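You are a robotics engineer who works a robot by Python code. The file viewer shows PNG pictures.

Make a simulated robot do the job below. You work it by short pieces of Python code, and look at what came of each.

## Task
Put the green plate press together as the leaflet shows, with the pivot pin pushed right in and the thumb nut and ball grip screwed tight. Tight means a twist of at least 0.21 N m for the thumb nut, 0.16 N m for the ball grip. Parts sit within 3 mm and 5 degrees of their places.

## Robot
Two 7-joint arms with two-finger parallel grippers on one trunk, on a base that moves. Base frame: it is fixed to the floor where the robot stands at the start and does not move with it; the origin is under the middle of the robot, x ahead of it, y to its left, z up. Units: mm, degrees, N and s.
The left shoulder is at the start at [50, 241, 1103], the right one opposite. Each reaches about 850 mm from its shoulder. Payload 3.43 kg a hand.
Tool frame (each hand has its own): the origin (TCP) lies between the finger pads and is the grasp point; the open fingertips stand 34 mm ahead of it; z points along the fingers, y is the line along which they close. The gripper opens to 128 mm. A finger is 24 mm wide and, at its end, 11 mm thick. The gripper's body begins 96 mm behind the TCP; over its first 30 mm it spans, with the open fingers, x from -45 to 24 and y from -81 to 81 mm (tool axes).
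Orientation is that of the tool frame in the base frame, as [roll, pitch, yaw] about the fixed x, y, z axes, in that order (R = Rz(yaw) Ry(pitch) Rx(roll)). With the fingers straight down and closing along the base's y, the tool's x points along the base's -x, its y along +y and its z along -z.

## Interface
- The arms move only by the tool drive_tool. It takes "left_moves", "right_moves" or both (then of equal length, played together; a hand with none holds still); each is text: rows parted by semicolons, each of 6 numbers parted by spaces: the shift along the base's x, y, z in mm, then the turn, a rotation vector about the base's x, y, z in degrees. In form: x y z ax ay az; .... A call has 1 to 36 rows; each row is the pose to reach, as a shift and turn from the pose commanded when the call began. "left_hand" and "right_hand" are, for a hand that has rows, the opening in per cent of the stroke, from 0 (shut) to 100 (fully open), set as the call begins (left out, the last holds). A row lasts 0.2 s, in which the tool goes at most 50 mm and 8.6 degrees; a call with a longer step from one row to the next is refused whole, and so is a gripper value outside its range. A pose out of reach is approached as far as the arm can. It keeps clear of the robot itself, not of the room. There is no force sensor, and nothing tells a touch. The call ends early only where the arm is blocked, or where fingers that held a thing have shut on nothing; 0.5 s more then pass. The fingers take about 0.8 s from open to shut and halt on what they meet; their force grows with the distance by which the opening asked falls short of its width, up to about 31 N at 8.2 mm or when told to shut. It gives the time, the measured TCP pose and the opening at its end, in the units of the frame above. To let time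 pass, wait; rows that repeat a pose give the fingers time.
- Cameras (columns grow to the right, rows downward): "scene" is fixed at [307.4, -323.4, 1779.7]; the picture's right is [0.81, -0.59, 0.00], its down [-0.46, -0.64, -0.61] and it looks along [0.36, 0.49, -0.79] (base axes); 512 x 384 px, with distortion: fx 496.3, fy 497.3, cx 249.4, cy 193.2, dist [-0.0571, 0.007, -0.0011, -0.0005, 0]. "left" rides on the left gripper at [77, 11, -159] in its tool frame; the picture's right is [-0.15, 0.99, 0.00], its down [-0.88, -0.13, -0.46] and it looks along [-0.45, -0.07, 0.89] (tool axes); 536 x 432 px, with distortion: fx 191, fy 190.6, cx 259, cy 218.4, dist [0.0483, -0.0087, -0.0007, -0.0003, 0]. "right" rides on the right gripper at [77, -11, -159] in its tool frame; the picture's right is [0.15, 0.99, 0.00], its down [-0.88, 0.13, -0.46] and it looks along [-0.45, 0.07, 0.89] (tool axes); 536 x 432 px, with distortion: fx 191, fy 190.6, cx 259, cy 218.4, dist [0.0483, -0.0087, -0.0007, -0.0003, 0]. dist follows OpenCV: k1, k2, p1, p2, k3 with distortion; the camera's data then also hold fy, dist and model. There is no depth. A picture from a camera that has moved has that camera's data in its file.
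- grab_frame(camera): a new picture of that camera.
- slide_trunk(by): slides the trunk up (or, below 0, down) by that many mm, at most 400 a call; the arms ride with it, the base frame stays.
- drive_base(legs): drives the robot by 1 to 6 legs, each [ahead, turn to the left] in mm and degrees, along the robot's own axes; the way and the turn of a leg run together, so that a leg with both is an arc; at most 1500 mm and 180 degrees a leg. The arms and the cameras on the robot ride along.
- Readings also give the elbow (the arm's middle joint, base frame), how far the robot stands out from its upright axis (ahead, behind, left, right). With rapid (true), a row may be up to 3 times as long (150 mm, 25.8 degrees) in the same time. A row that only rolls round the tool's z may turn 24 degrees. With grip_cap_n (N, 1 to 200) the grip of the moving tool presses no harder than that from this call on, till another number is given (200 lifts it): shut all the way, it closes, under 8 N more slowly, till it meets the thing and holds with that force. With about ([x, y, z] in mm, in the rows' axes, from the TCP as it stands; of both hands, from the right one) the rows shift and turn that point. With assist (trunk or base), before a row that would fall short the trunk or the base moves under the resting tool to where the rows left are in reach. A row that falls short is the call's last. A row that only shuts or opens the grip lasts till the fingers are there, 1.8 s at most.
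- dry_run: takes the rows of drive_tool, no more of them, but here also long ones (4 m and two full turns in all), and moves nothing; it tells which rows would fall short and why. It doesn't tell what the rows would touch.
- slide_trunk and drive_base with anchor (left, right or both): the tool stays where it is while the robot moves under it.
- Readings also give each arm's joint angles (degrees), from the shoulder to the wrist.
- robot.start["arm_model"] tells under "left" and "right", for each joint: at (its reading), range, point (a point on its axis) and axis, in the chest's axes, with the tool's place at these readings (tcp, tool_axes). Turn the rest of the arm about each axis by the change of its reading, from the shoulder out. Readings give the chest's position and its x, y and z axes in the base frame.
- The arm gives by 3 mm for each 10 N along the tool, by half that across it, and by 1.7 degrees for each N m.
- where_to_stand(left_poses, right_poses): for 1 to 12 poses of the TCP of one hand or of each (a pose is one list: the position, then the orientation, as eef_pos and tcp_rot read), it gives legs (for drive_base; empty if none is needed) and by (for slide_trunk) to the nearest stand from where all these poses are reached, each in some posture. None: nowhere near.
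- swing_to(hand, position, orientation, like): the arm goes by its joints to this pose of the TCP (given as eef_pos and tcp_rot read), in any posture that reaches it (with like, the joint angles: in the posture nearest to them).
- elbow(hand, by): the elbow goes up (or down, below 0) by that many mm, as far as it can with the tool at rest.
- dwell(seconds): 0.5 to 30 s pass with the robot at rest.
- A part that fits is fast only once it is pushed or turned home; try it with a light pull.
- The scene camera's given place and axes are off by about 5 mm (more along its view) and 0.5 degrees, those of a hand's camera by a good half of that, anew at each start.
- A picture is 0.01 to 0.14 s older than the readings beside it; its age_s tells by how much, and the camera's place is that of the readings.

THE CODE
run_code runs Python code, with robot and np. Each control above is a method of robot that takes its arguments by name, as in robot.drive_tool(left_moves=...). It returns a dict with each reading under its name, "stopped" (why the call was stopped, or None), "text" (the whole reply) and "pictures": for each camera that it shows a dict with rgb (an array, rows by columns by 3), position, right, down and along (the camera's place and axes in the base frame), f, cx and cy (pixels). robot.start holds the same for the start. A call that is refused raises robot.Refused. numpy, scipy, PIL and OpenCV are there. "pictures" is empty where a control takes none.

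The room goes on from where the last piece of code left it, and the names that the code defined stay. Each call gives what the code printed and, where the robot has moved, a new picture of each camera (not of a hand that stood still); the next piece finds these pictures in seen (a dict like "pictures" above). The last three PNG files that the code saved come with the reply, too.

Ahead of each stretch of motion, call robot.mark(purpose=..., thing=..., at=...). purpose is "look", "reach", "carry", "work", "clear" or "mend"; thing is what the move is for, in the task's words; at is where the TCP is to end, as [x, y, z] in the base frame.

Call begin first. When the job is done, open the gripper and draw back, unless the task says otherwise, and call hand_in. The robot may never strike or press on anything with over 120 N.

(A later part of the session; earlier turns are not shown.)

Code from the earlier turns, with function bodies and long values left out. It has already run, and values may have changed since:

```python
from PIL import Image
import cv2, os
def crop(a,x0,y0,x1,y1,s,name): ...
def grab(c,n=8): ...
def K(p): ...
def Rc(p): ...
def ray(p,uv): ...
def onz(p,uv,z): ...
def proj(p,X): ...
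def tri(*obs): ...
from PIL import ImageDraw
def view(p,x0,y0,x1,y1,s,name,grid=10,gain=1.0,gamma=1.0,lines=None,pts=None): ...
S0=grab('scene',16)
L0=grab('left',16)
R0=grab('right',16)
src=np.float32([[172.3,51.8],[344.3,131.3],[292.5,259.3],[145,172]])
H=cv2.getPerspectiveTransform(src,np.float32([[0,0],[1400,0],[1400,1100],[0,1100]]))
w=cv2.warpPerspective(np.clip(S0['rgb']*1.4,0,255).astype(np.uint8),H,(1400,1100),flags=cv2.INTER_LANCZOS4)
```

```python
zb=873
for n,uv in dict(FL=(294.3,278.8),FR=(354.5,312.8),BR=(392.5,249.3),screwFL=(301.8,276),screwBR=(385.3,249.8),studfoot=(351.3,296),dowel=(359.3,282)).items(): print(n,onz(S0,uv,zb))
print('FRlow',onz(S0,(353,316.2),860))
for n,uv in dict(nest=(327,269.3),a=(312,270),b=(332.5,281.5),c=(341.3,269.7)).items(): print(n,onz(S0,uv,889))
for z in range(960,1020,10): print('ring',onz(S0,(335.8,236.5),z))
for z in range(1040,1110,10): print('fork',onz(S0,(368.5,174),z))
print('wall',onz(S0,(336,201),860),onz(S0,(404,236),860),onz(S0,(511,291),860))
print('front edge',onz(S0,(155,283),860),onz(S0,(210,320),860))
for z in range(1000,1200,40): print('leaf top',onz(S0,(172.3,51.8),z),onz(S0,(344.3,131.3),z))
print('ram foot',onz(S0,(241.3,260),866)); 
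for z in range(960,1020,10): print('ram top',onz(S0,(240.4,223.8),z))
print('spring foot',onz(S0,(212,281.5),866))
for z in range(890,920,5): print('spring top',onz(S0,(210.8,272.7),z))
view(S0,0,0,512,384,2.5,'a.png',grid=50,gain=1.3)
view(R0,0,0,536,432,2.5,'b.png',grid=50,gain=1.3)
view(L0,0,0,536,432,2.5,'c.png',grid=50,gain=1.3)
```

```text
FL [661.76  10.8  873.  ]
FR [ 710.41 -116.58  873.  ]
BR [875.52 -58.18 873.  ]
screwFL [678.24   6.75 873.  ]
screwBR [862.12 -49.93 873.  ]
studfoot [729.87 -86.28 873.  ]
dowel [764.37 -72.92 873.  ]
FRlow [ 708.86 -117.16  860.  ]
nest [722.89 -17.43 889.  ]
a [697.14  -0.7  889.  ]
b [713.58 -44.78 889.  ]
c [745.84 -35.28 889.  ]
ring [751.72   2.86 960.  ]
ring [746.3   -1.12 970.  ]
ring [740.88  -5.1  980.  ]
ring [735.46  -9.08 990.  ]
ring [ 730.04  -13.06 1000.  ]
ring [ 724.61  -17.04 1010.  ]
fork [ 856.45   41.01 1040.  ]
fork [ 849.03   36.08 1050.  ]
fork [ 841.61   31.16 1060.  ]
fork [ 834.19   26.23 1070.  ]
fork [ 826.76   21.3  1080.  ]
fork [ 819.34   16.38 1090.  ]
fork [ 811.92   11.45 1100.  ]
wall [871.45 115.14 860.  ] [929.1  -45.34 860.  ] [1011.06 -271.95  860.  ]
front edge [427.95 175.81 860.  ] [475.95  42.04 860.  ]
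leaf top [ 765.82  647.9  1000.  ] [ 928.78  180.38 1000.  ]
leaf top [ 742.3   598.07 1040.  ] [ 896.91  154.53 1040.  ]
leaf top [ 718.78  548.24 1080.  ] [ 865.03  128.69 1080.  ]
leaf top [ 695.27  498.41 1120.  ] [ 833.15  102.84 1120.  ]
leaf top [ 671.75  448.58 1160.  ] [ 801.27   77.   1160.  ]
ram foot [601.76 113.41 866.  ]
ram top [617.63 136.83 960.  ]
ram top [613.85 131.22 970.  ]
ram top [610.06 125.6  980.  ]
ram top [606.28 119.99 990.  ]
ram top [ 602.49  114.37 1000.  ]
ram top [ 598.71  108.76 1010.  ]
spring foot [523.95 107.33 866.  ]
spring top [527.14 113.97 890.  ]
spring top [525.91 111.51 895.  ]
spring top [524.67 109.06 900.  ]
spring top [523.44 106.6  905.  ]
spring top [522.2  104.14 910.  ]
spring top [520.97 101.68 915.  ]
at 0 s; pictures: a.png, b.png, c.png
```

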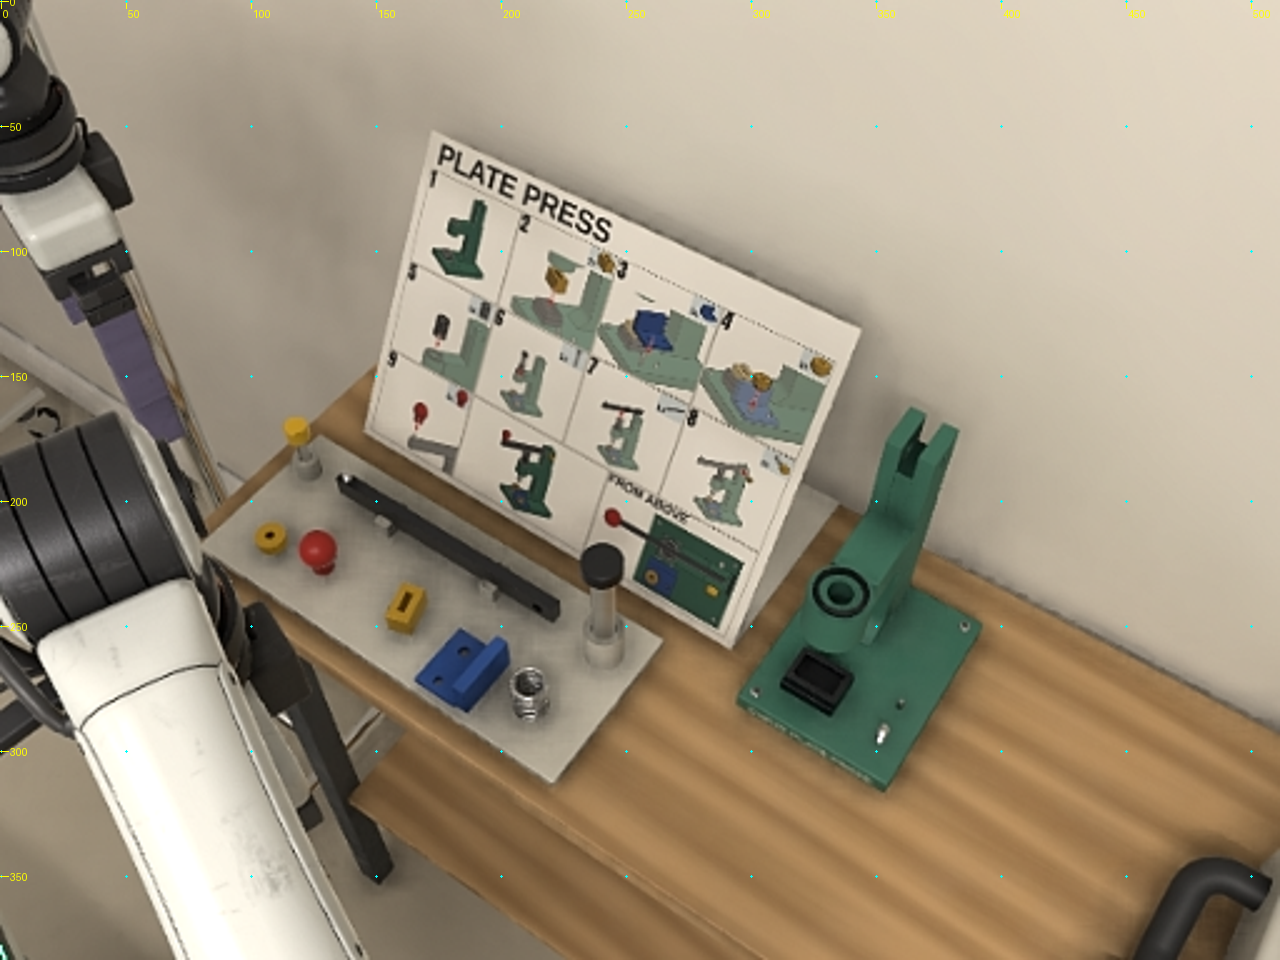

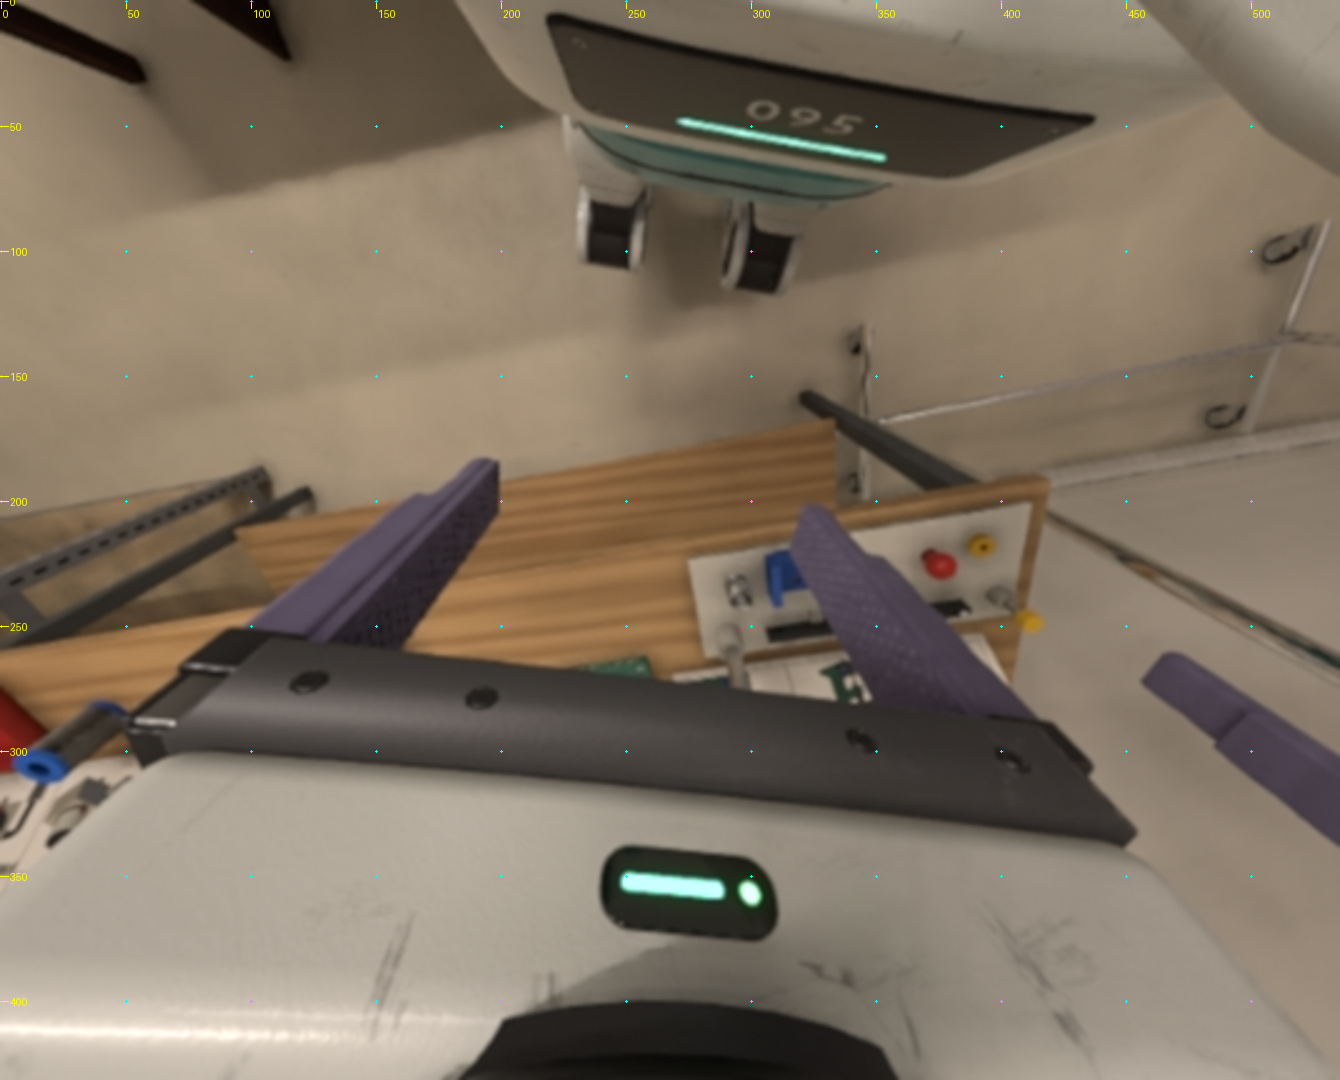

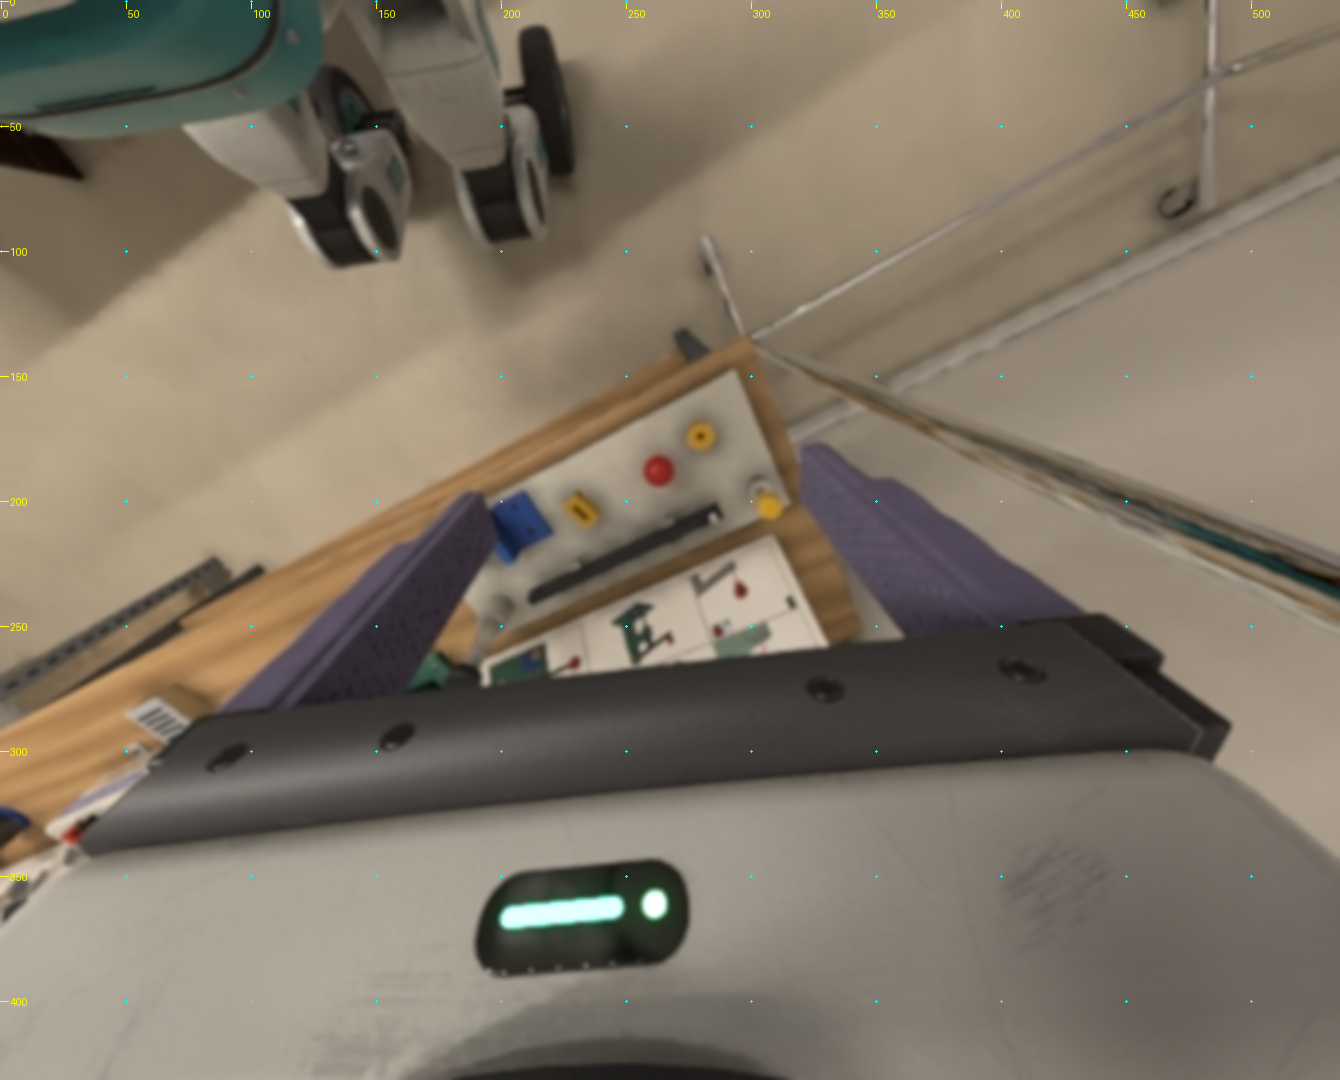

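```python
from scipy.spatial.transform import Rotation as Rot, Slerp
TH=np.radians(19.7)
B=np.array([[np.cos(TH),-np.sin(TH),0],[np.sin(TH),np.cos(TH),0],[0,0,1]])  # bench->base
def W(*a): return B@np.array(a[0] if len(a)==1 else a,float)
def U(X): return B.T@np.array(X,float)
print('wheels',onz(L0,(140,106),60),onz(L0,(203,97),60),onz(R0,(243,107),60),onz(R0,(304,116),60))
print('wheel tri',tri((L0,(140,106)),(R0,(243,107))),tri((L0,(203,97)),(R0,(304,116))))
print('side wheel',onz(L0,(226,68),50),onz(L0,(213,12),50))
print('leg FL',U(tri((L0,(272,133)),(R0,(321,158)),(S0,(153,351)))[0]),'leg FR',U(onz(R0,(123,197),0)))
print('shelf corner',U(tri((R0,(333,167)),(S0,(139,320)))[0]))
print('rack post foot',U(tri((L0,(298,136)),(R0,(346,169)))[0]))
o,d=ray(L0,(530,238)); o2,d2=ray(R0,(530,264))
for t in (200,250,300,350,400): print(U(o+d*t))
for t in (500,600,700,800): print(U(o2+d2*t))
print('rack other',U(tri((L0,(483,28)),(R0,(514,132)))[0]))
for z in (860,900,950,1000): print('right things',z,U(onz(S0,(470,380),z)),U(onz(S0,(490,347),z)),U(onz(R0,(45,287),z)),U(onz(R0,(15,305),z)),U(onz(R0,(52,305),z)))
print('bench FL',U(onz(L0,(299,135),860)))
for n,X in dict(nut=(420.5,372.2,884),ball=(446.2,326.3,895),pin=(486.4,429.5,932),lstud=(502.8,376.1,901),die=(481.3,237.4,891),fence=(499.7,175.6,877),spring=(524,107,904),ram=(602,114,1000)).items(): print(n,U(X))
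```

```text
wheels [ 131.13 -330.7    60.  ] [135.56  38.66  60.  ] [ 174.45 -152.38   60.  ] [167.46 217.43  60.  ]
wheel tri (array([ 185.8, -120.3,  470.9]), [4.4, 4.4]) (array([185. , 133.7, 473. ]), [0.3, 0.3])
side wheel [ 26.35 196.59  50.  ] [-186.19  183.36   50.  ]
leg FL [506.04 254.3   -4.6 ] leg FR [  510.92 -1230.72    -0.  ]
shelf corner [500.86 230.03 318.5 ]
rack post foot [577.9  378.44 126.5 ]
[ 520.04  331.38 1261.13]
[ 553.16  359.06 1235.89]
[ 586.27  386.74 1210.65]
[ 619.39  414.42 1185.41]
[ 652.51  442.09 1160.16]
[ 463.39  227.27 1153.63]
[ 517.19  297.6  1107.17]
[ 571.    367.93 1060.72]
[ 624.81  438.27 1014.27]
rack other [ 559.12 1275.58  151.  ]
right things 860 [ 636.75 -588.19  860.  ] [ 718.99 -598.78  860.  ] [ 579.31 -980.85  860.  ] [  637.63 -1144.32   860.  ] [  667.06 -1017.86   860.  ]
right things 900 [ 616.9  -580.36  900.  ] [ 695.56 -590.49  900.  ] [ 550.03 -915.71  900.  ] [  603.91 -1066.74   900.  ] [ 631.1 -949.9  900. ]
right things 950 [ 592.09 -570.57  950.  ] [ 666.28 -580.12  950.  ] [ 513.43 -834.28  950.  ] [ 561.77 -969.78  950.  ] [ 586.16 -864.95  950.  ]
right things 1000 [ 567.28 -560.78 1000.  ] [ 637.   -569.76 1000.  ] [ 476.83 -752.85 1000.  ] [ 519.62 -872.81 1000.  ] [ 541.22 -780.01 1000.  ]
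bench FL [461.16 289.43 860.  ]
nut [521.36 208.67 884.  ]
ball [530.08 156.79 895.  ]
pin [602.71 240.4  932.  ]
lstud [600.15 184.6  901.  ]
die [533.16  61.26 891.  ]
fence [529.65  -3.12 877.  ]
spring [529.4 -75.9 904. ]
ram [ 605.19  -95.6  1000.  ]
at 0 s; pictures: none, as the robot has not moved
```

```python
print(onz(R0,(57,30),0),onz(R0,(115,22),0),onz(L0,(32,69),0))
print(tri((R0,(115,22)),(L0,(32,69))))
for z in (860,900,1000,1100): print(U(onz(L0,(65,287),z)))
view(L0,0,250,130,350,8,'a.png',gain=1.3)
view(S0,430,310,512,384,10,'b.png',gain=1.6)
view(S0,0,0,130,200,6,'c.png',gain=1.6)
```

```text
[  -10.22 -1144.07     0.  ] [ -91.83 -845.24    0.  ] [-111.91 -861.78    0.  ]
(array([ -85.9, -809.2,   60.7]), [8.0, 8.0])
[ 535.3 -616.5  860. ]
[ 523.54 -549.81  900.  ]
[ 494.11 -383.07 1000.  ]
[ 464.69 -216.34 1100.  ]
at 0 s; pictures: a.png, b.png, c.png
```

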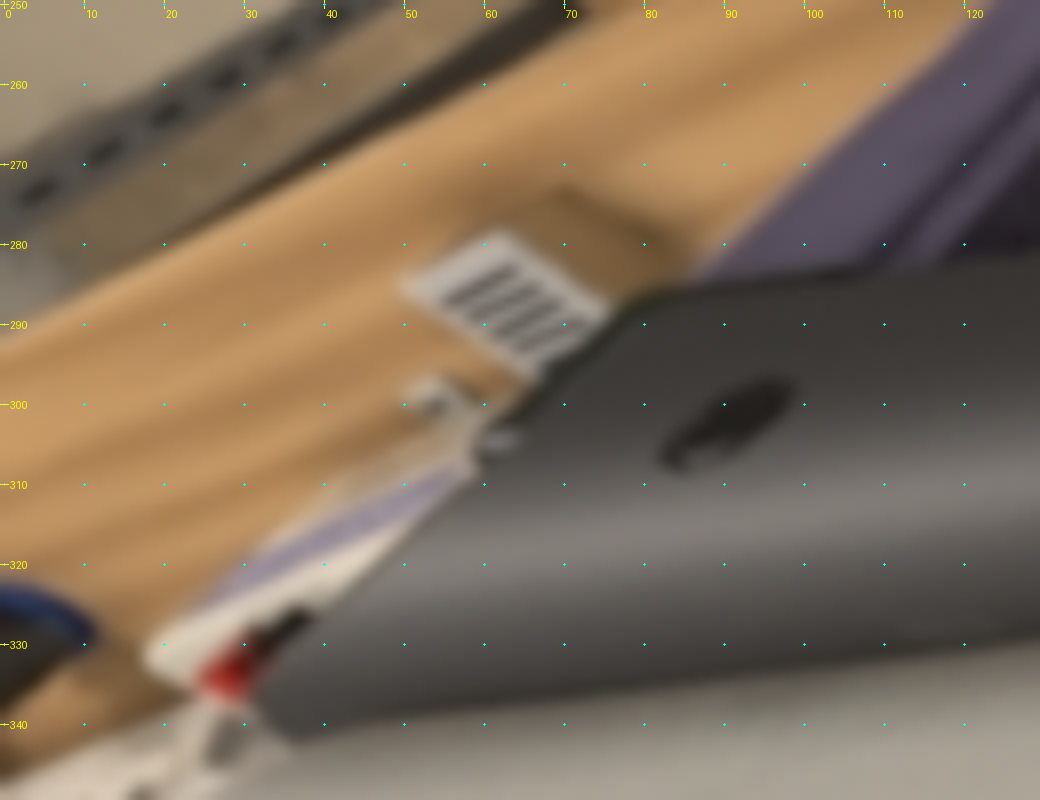

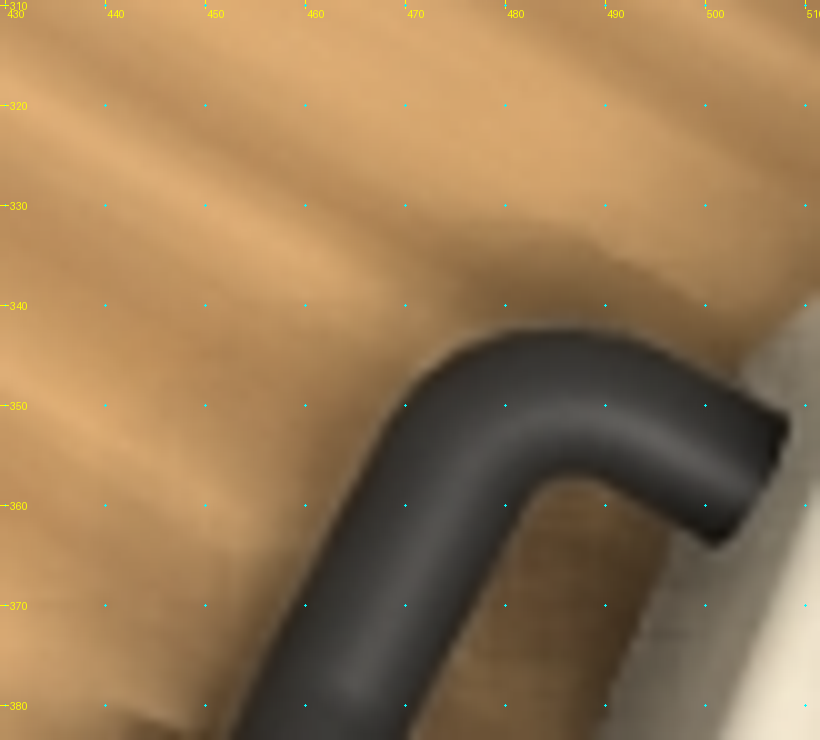

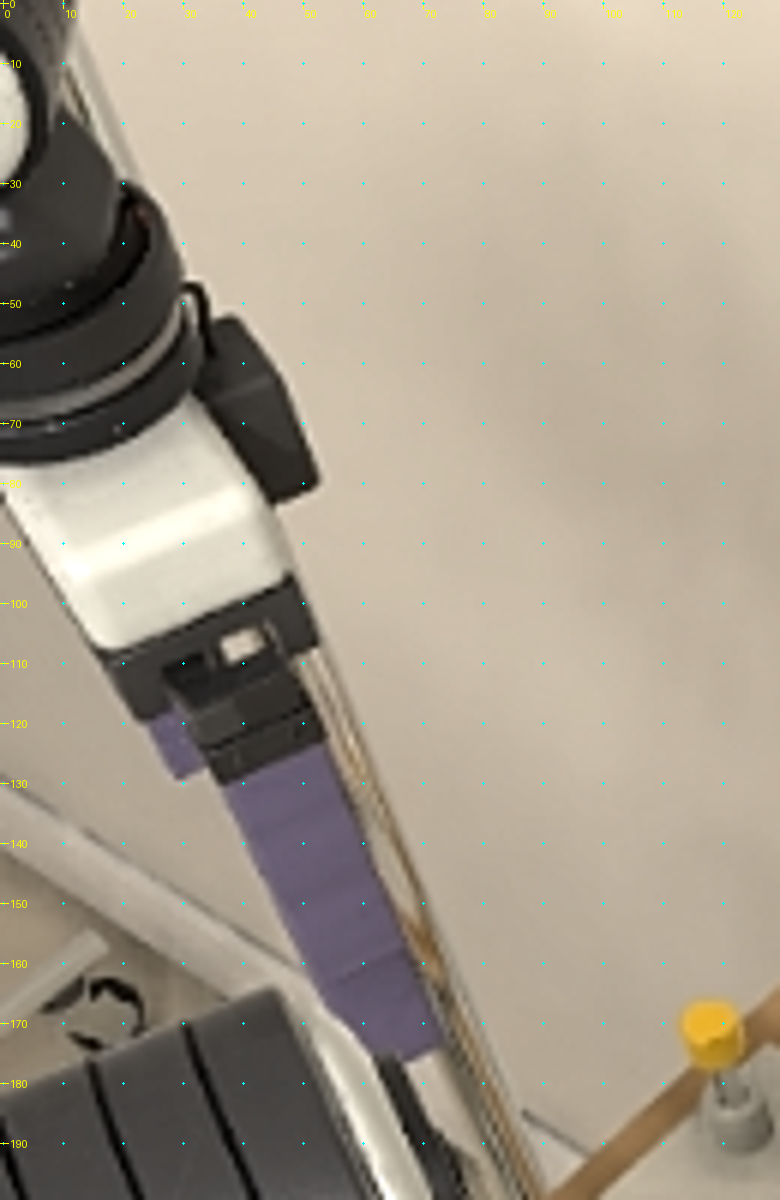

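```python
from scipy.optimize import least_squares
AM=robot.start['arm_model']
def fk(h,q):
    m=AM[h];R=np.eye(3);t=np.zeros(3);pts=[]
    for i in range(7):
        p=np.array(m['point'][i]);a=np.array(m['axis'][i]);a=a/np.linalg.norm(a)
        pts.append(R@p+t)
        Ri=Rot.from_rotvec(a*np.radians(q[i]-m['at'][i])).as_matrix()
        t=R@(p-Ri@p)+t;R=R@Ri
    return R@np.array(m['tcp'])+t,R@np.array(m['tool_axes']).T,pts
def Rz(a): return Rot.from_euler('z',a,degrees=True).as_matrix()
def Ry(a): return Rot.from_euler('y',a,degrees=True).as_matrix()
def Rx(a): return Rot.from_euler('x',a,degrees=True).as_matrix()
RD=np.diag([-1.,1,-1])
def ori(yaw,tilt=0): # yaw in bench frame: fingers lean toward this azimuth, camera on the other side
    return B@Rz(yaw)@Ry(-tilt)@RD
def ik(h,X,R,chest,head,q0):
    Rh=Rz(head);Xl=Rh.T@(np.array(X)-chest);Rl=Rh.T@R;rg=np.array(AM[h]['range'])
    def f(q):
        x,r,_=fk(h,q);return np.r_[x-Xl,300*Rot.from_matrix(r@Rl.T).as_rotvec(),0.01*(q-q0),0.3*((q-rg.mean(1))/(rg[:,1]-rg[:,0])*2)**5]
    s=least_squares(f,np.clip(q0,rg[:,0]+3,rg[:,1]-3),bounds=(rg[:,0]+2,rg[:,1]-2))
    return s.x,np.linalg.norm(s.fun[:6]),Rh@fk(h,s.x)[2][3]+chest
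for cz in (1103,1200):
  q=np.array(AM['left']['at']);ch=np.array([256,-212,cz])
  for n,X,yw,tl in [('die',(533,75,900),-80,40),('nest',(660,-260,915),0,40),('fence',(520,-30,910),-100,15),('fplace',(676,-305,920),90,15),('nut',(521,208,905),0,0),('stud',(658,-327,920),0,0),('spring',(529,-76,915),0,0),('ram',(605,-95,1015),0,0),('ramhi',(676,-260,1210),0,0),('lever',(600,60,915),-90,0),('lplace',(690,-260,1100),0,0),('pin',(590,240,935),0,60),('ball',(530,157,915),0,0),('bplace',(570,-260,1140),0,0)]:
    q,e,el=ik('left',W(X),ori(yw,tl),ch,15,q);print(n,q.round(0),round(e,1),U(el).round(0))
```

```text
die [-27.  65.  43. 110. 110. -94. -65.] 0.0 [220. 239. 990.]
nest [  61.   19.  -63.  120.   28. -113.   75.] 0.0 [511.  11. 966.]
fence [ 49.  78. -38. 128. 102. -94. -47.] 0.0 [ 333.  244. 1064.]
fplace [  99.    6.  -94.   91.   90. -101. -170.] 106.9 [ 546.  -60. 1148.]
nut [ 107.  -21. -145.  142.   76.  -76. -170.] 428.6 [ 506. -194. 1172.]
stud [ 131.  -10. -145.   76.  -23.   60. -132.] 0.0 [ 472. -134. 1291.]
spring [ 146.   48. -145.  130.  -66.   64. -116.] 0.0 [ 391.  161. 1274.]
ram [ 143.   42. -130.  106.  -55.   81. -127.] 0.0 [ 411.  132. 1287.]
ramhi [ 136.   -2. -118.   35.  -41.  113. -140.] 0.0 [ 460.  -96. 1317.]
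lever [ 136.   51. -145.  139. -102.   70. -170.] 170.7 [ 413.  169. 1239.]
lplace [ 129.    8. -115.   60.  -48.   96. -130.] 0.0 [ 486.  -43. 1291.]
pin [  61.  126.  -87.  123.  -96.    4. -170.] 0.1 [ 115.  224. 1183.]
ball [  10.  120.  -22.  115.  -67.   69. -163.] 0.0 [ 254.  223. 1251.]
bplace [ -51.  145.   90.  101.  -54.   97. -104.] 68.0 [ 458.   94. 1270.]
die [-35.  65.  31. 105. 107. -80. -77.] 0.0 [ 206.  238. 1088.]
nest [ 13. -10. -32. 116. -24. -98.  26.] 0.0 [ 319. -120.  908.]
fence [   8.   47.   -1.  127.   73. -113.  -57.] 0.0 [308. 173. 995.]
fplace [ 100.    3. -113.   90.   90.  -81. -170.] 97.7 [ 545.  -77. 1247.]
nut [  88.   -5. -145.  142.   66.  -95. -170.] 405.6 [ 542. -113. 1174.]
stud [ 149.  -21. -145.  123.   35.   -1. -170.] 176.3 [ 388. -184. 1437.]
spring [ 127.   48. -145.  130.  -86.   56. -107.] 0.0 [ 439.  157. 1319.]
ram [ 129.   45. -129.  113.  -68.   72. -121.] 0.0 [ 442.  143. 1336.]
ramhi [ 130.    9. -112.   62.  -49.   97. -128.] 0.0 [ 481.  -37. 1394.]
lever [ 118.   52. -145.  133. -116.   65. -170.] 146.3 [ 442.  172. 1280.]
lplace [ 119.   14. -112.   72.  -59.   87. -123.] 0.0 [ 513.  -17. 1344.]
pin [  97.  123. -122.  116. -120.    8. -165.] 0.0 [ 109.  231. 1172.]
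ball [ 100.   96. -109.  115.  -95.   83. -156.] 0.0 [ 250.  261. 1191.]
bplace [ 122.   23.  -96.   98.  -60.   93. -101.] 0.0 [ 498.   31. 1352.]
at 0 s; pictures: none, as the robot has not moved
```

```python
for cz in (1103,1050):
  ch=np.array([256,-212,cz])
  for n,X,yw,tl in [('die',(533,75,900),-80,40),('nest',(660,-260,915),0,40),('fence',(520,-30,910),-100,15),('fplace',(676,-305,920),90,15),('nut',(521,208,905),0,0),('stud',(658,-327,920),0,0),('spring',(529,-76,915),0,0),('ram',(605,-95,1015),0,0),('ramhi',(676,-260,1210),0,0),('lever',(600,60,915),-90,0),('lplace',(690,-260,1100),0,0),('pin',(590,240,935),0,60),('ball',(530,157,915),0,0),('bplace',(570,-260,1140),0,0)]:
    q,e,el=ik('left',W(X),ori(yw,tl),ch,15,np.array([90,45,-80,90,100,-90,yw+40.]));print(n,q.round(0),round(e,1),U(el).round(0))
```

```text
die [ 91. 104. -95. 110. 127. -74. -76.] 0.0 [ 209.  259. 1100.]
nest [ 87.  25. -89. 120.  48. -97.  96.] 0.0 [ 537.   39. 1090.]
fence [ 88.  82. -81. 128. 106. -86. -49.] 0.0 [ 327.  248. 1104.]
fplace [  99.   -0.  -95.   63.   95. -103.  157.] 0.0 [ 543.  -97. 1149.]
nut [ 87. 101. -81. 110.  93. -96.  14.] 0.0 [ 227.  261. 1108.]
stud [ 96.   9. -89.  76.  95. -93.  72.] 0.0 [ 548.  -48. 1136.]
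spring [ 94.  63. -84. 130.  98. -96.  73.] 0.0 [ 421.  202. 1116.]
ram [ 107.   50.  -84.  106.  106. -105.   64.] 0.0 [ 462.  156. 1168.]
ramhi [ 135.   -2. -116.   35.  137. -113.   41.] 0.0 [ 461.  -95. 1315.]
lever [ 91.  75. -83. 111.  93. -98. -50.] 0.0 [ 360.  236. 1108.]
lplace [ 115.   11.  -86.   60.  107. -109.   57.] 0.0 [ 521.  -34. 1232.]
pin [  97.  128. -103.  123.   82.  -26.   -0.] 0.0 [  86.  220. 1076.]
ball [ 89.  96. -80. 115.  94. -98.  24.] 0.0 [ 251.  261. 1107.]
bplace [ 123.   19.  -83.   85.  121. -109.   78.] 0.0 [ 494.   11. 1270.]
die [ 95. 104. -88. 110. 128. -82. -70.] 0.0 [ 210.  260. 1046.]
nest [ 95.  25. -86. 119.  57. -98.  95.] 0.0 [ 536.   39. 1078.]
fence [ 94.  80. -76. 126. 113. -94. -47.] 0.0 [ 336.  245. 1060.]
fplace [ 105.   -1.  -95.   60.   99. -107.  155.] 0.0 [ 536. -101. 1126.]
nut [  91.   98.  -74.  108.   95. -106.   15.] 0.0 [ 238.  261. 1055.]
stud [102.   8. -87.  73. 100. -97.  71.] 0.0 [ 543.  -52. 1114.]
spring [ 102.   61.  -82.  127.  106. -101.   73.] 0.0 [ 423.  198. 1087.]
ram [ 114.   47.  -84.  101.  112. -110.   63.] 0.0 [ 461.  146. 1144.]
ramhi [ 143.   -8. -143.   29.  162. -113.   31.] 21.9 [ 430. -119. 1285.]
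lever [  98.   74.  -81.  108.   98. -106.  -49.] 0.0 [ 368.  232. 1068.]
lplace [ 121.    6.  -90.   48.  112. -113.   51.] 0.0 [ 504.  -59. 1212.]
pin [104. 128. -95. 123.  86. -39.  -0.] 0.0 [  89.  219. 1006.]
ball [  94.   94.  -74.  113.   98. -108.   25.] 0.0 [ 264.  260. 1055.]
bplace [ 130.   15.  -85.   74.  126. -113.   73.] 0.0 [ 474.   -5. 1248.]
at 0 s; pictures: none, as the robot has not moved
```

```python
OBS={'S0':S0,'L0':L0,'R0':R0}
ST=dict(robot.start)
L0['tcp']=np.array(ST['left_eef_pos']);L0['rot']=np.array(ST['left_tcp_rot']);R0['tcp']=np.array(ST['right_eef_pos']);R0['rot']=np.array(ST['right_tcp_rot'])
def upd(r,show=True):
    ST.update({k:v for k,v in r.items() if k!='pictures'})
    if show: print(r['text'])
def snap(name,c,n=12):
    p=grab(c,n)
    if c!='scene': p['tcp']=np.array(ST[c+'_eef_pos']);p['rot']=np.array(ST[c+'_tcp_rot']);p['w']=ST[c+'_width']
    p['cam']=c;OBS[name]=p;globals()[name]=p;return p
robot.mark(purpose='reach',thing='green plate press',at=[490,240,1201])
upd(robot.drive_base(legs=[[0,-37.5],[303,0]]))
snap('L1','left');snap('R1','right');snap('S1','scene')
view(L1,0,0,536,432,2.5,'a.png',grid=50,gain=1.3)
```

```text
clock: 4.1
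left_eef_pos: [731.0, -139.6, 1202.0]
left_tcp_rot: [-179.9, -0.1, 143.2]
left_width: 127.9
left_joint angles: [-9.7, 138.6, 36.5, 87.3, 139.3, -106.6, 25.7]
left_elbow: [588.6, 103.0, 1336.2]
right_eef_pos: [457.0, -394.7, 1225.5]
right_tcp_rot: [179.9, 0.1, 143.0]
right_width: 128.1
right_joint angles: [135.0, 15.3, -76.1, 83.4, -45.2, 115.2, -95.7]
right_elbow: [269.9, -579.2, 1319.7]
trunk travel left (down, up): [-274.0, 127.0]
robot x, y, heading: [241.0, -179.3, -37.0]
stands out: [413.0, 280.0, 511.0, 370.0]
chest position: [243.0, -181.5, 1102.3]
chest axes: [[0.7999, -0.6001, -0.0002], [0.6001, 0.7999, 0.0], [0.0002, -0.0001, 1.0]]
at 4 s; pictures: scene, right, left, a.png
```

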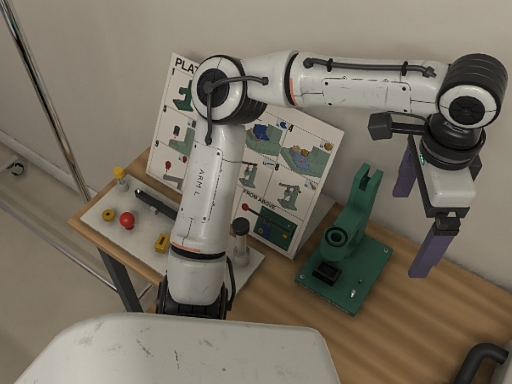

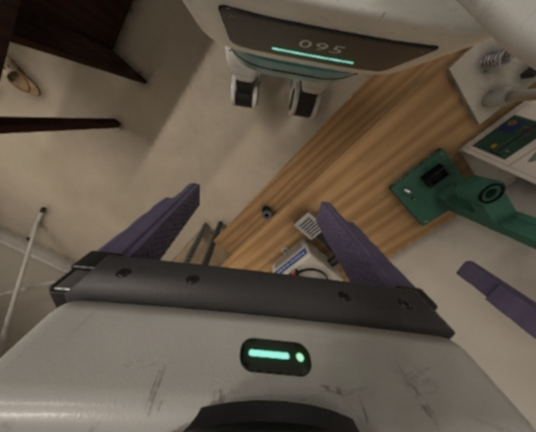

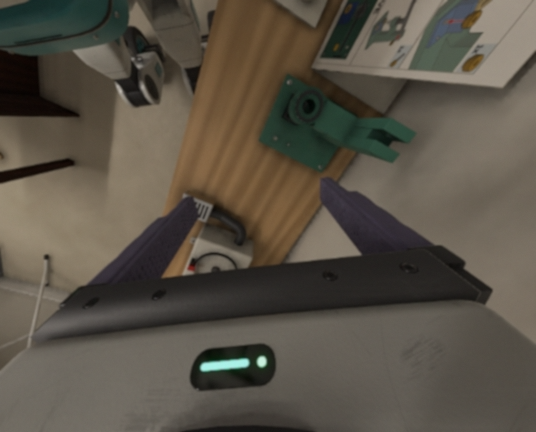

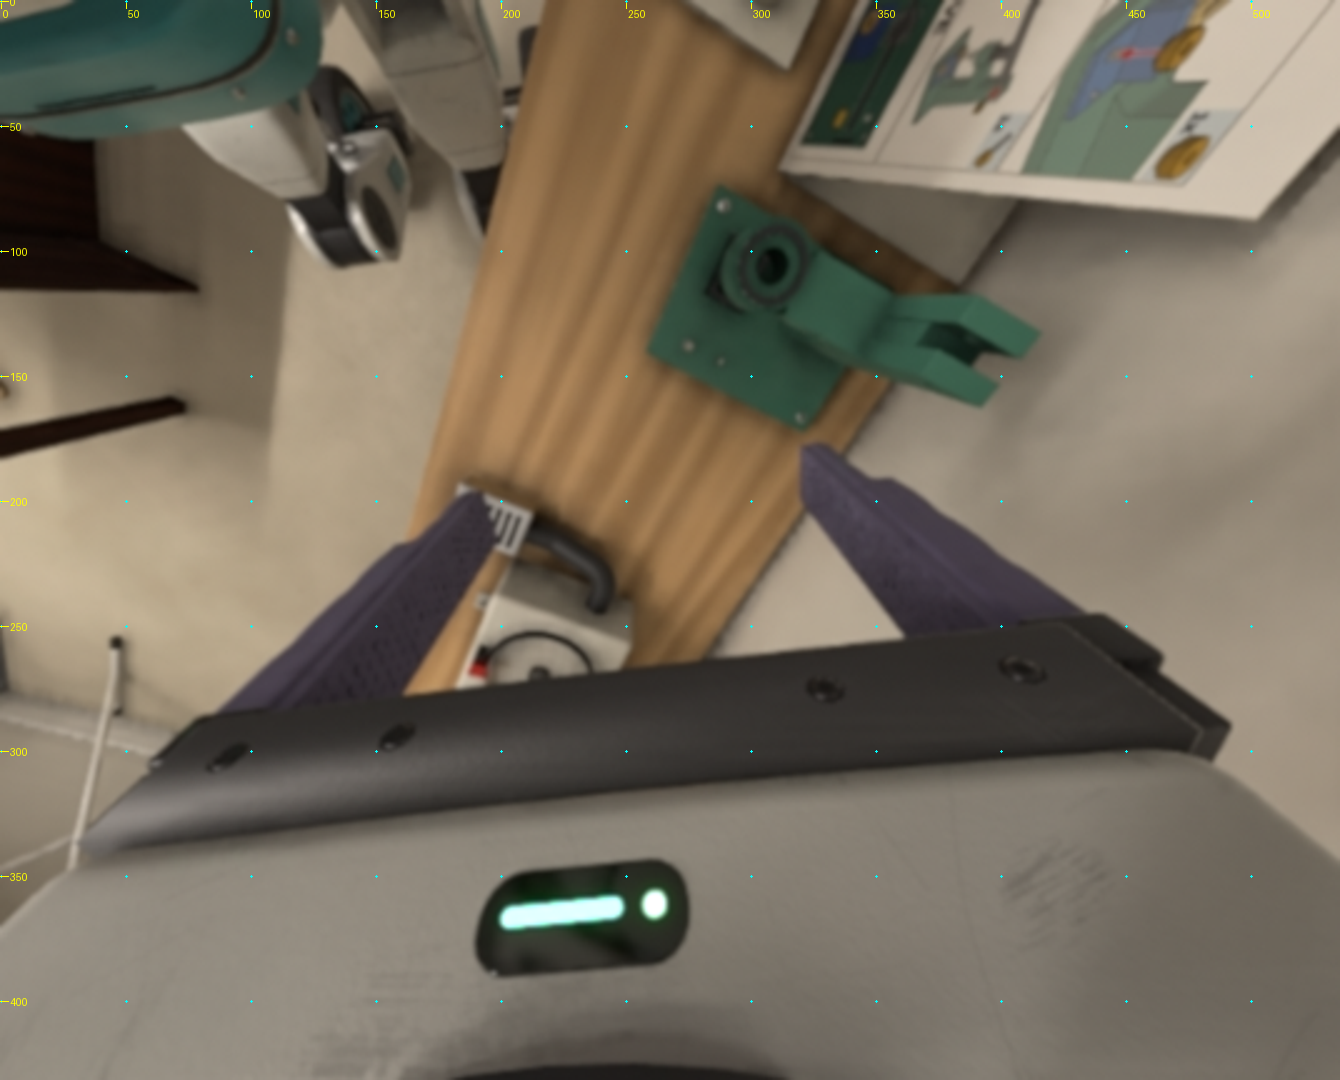

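```python
view(L1,250,15,430,185,7,'a.png',gain=1.6,gamma=.8)
view(R1,380,40,536,260,6,'b.png',gain=1.6,gamma=.8)
view(S1,350,45,512,290,5,'c.png',gain=1.4,gamma=.8)
def Rt(p): return Rot.from_euler('xyz',p['rot'],degrees=True).as_matrix()
for p in (L0,L1,R0,R1):
    print(Rt(p).T@(p['position']-p['tcp']), Rot.from_matrix(Rt(p).T@Rc(p)).as_euler('xyz',degrees=True))
```

```text
[  75.8   11.2 -161.2] [-27.11  -0.04  98.36]
[  75.79   11.17 -159.89] [-27.17   0.11  98.38]
[  77.2    -9.84 -159.84] [-27.08  -0.1   81.61]
[  76.51  -11.64 -159.85] [-27.11  -0.05  81.43]
at 4 s; pictures: a.png, b.png, c.png
```

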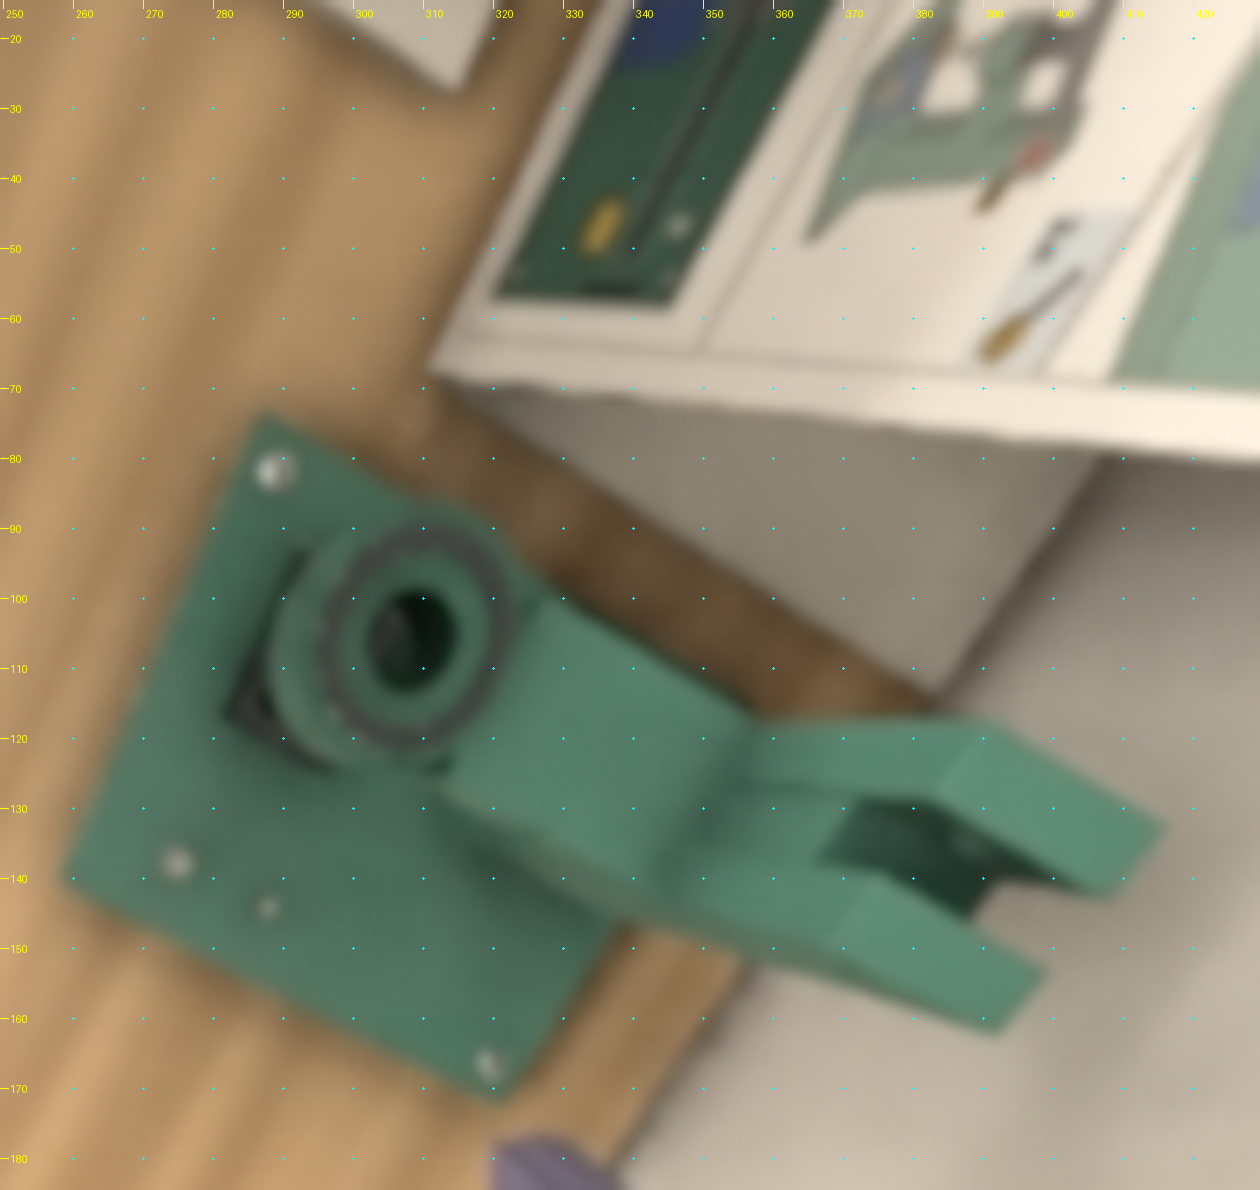

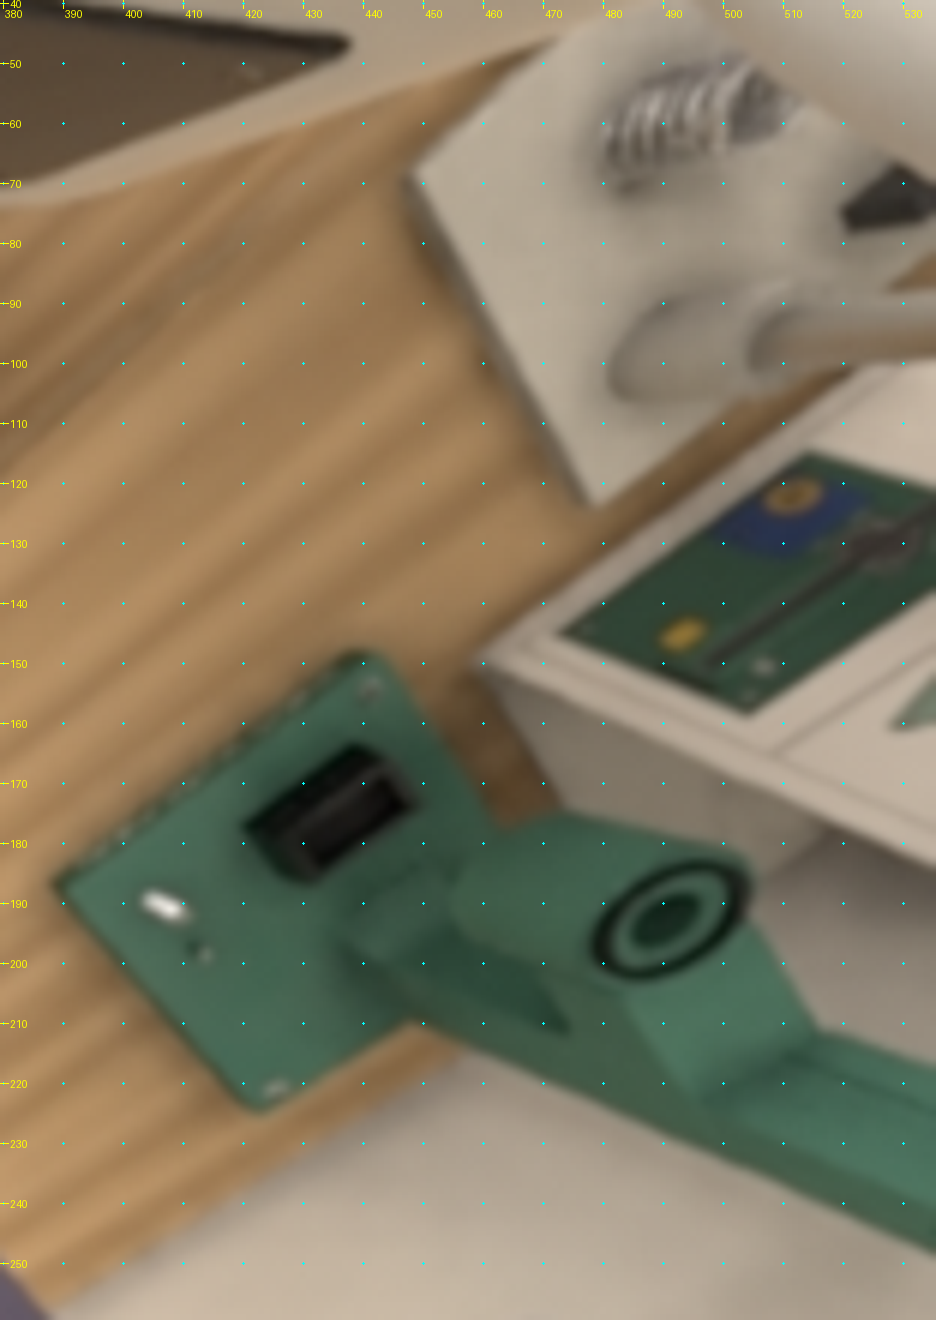

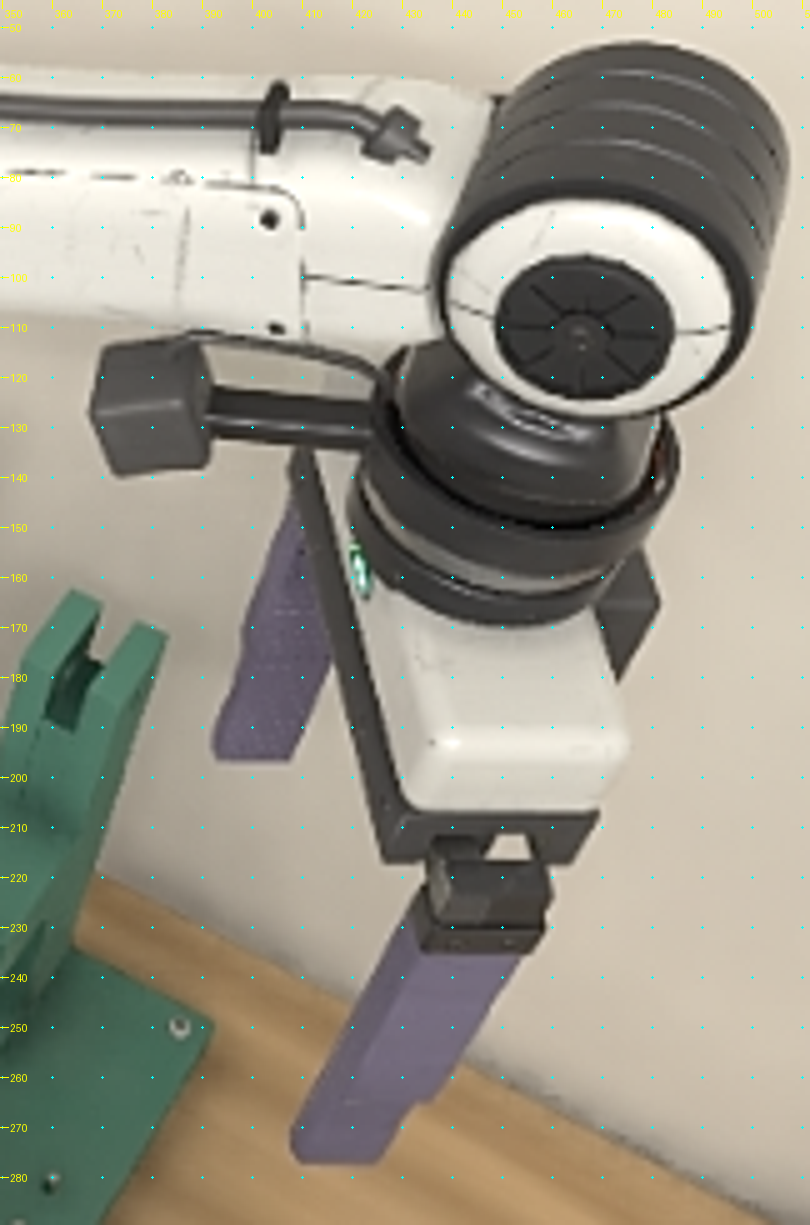

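```python
robot.mark(purpose='reach',thing='yellow die',at=[490,245,1201])
upd(robot.drive_base(legs=[[0,55]]))
snap('L2','left');snap('R2','right');snap('S2','scene')
view(L2,140,90,400,280,5,'a.png',gain=1.4,gamma=.9)
view(R2,170,130,420,290,5,'b.png',gain=1.4,gamma=.9)
for p in (L0,L1,L2,R0,R1,R2):
    print(p['position'],p['along'],Rt(p).T@(p['position']-p['tcp']), Rot.from_matrix(Rt(p).T@Rc(p)).as_euler('xyz',degrees=True))
```

```text
clock: 7.0
left_eef_pos: [492.0, 240.8, 1201.8]
left_tcp_rot: [180.0, 0.1, -162.2]
left_width: 127.9
left_joint angles: [-9.6, 138.5, 36.5, 87.5, 139.3, -106.6, 25.8]
left_elbow: [210.0, 265.2, 1336.3]
right_eef_pos: [541.5, -128.6, 1226.7]
right_tcp_rot: [179.8, 0.0, -162.2]
right_width: 128.1
right_joint angles: [135.0, 15.3, -76.1, 83.4, -45.2, 115.2, -95.6]
right_elbow: [585.5, -391.6, 1322.7]
trunk travel left (down, up): [-274.0, 127.0]
robot x, y, heading: [242.0, -181.0, 17.3]
stands out: [412.0, 280.0, 511.0, 370.0]
chest position: [243.2, -181.7, 1102.3]
chest axes: [[0.9526, 0.3043, -0.0001], [-0.3043, 0.9526, 0.0002], [0.0002, -0.0002, 1.0]]
[ 290.5  338.4 1362.1] [ 0.45 -0.07 -0.89] [  75.8   11.2 -161.2] [-27.11  -0.04  98.36]
[ 677.4  -85.2 1362. ] [ 0.32 -0.32 -0.89] [  75.79   11.17 -159.89] [-27.17   0.11  98.38]
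[ 415.4  228.7 1361.3] [ 0.45  0.07 -0.89] [  76.35   11.9  -159.63] [-27.01  -0.01  98.47]
[ 224.9  -51.6 1385.9] [ 0.45  0.07 -0.89] [  77.2    -9.84 -159.84] [-27.08  -0.1   81.61]
[ 388.5 -358.  1385.2] [ 0.4  -0.22 -0.89] [  76.51  -11.64 -159.85] [-27.11  -0.05  81.43]
[ 470.7 -163.2 1386.6] [ 0.41  0.2  -0.89] [  77.99  -10.74 -159.94] [-27.12  -0.21  81.69]
at 7 s; pictures: scene, right, left, a.png, b.png
```

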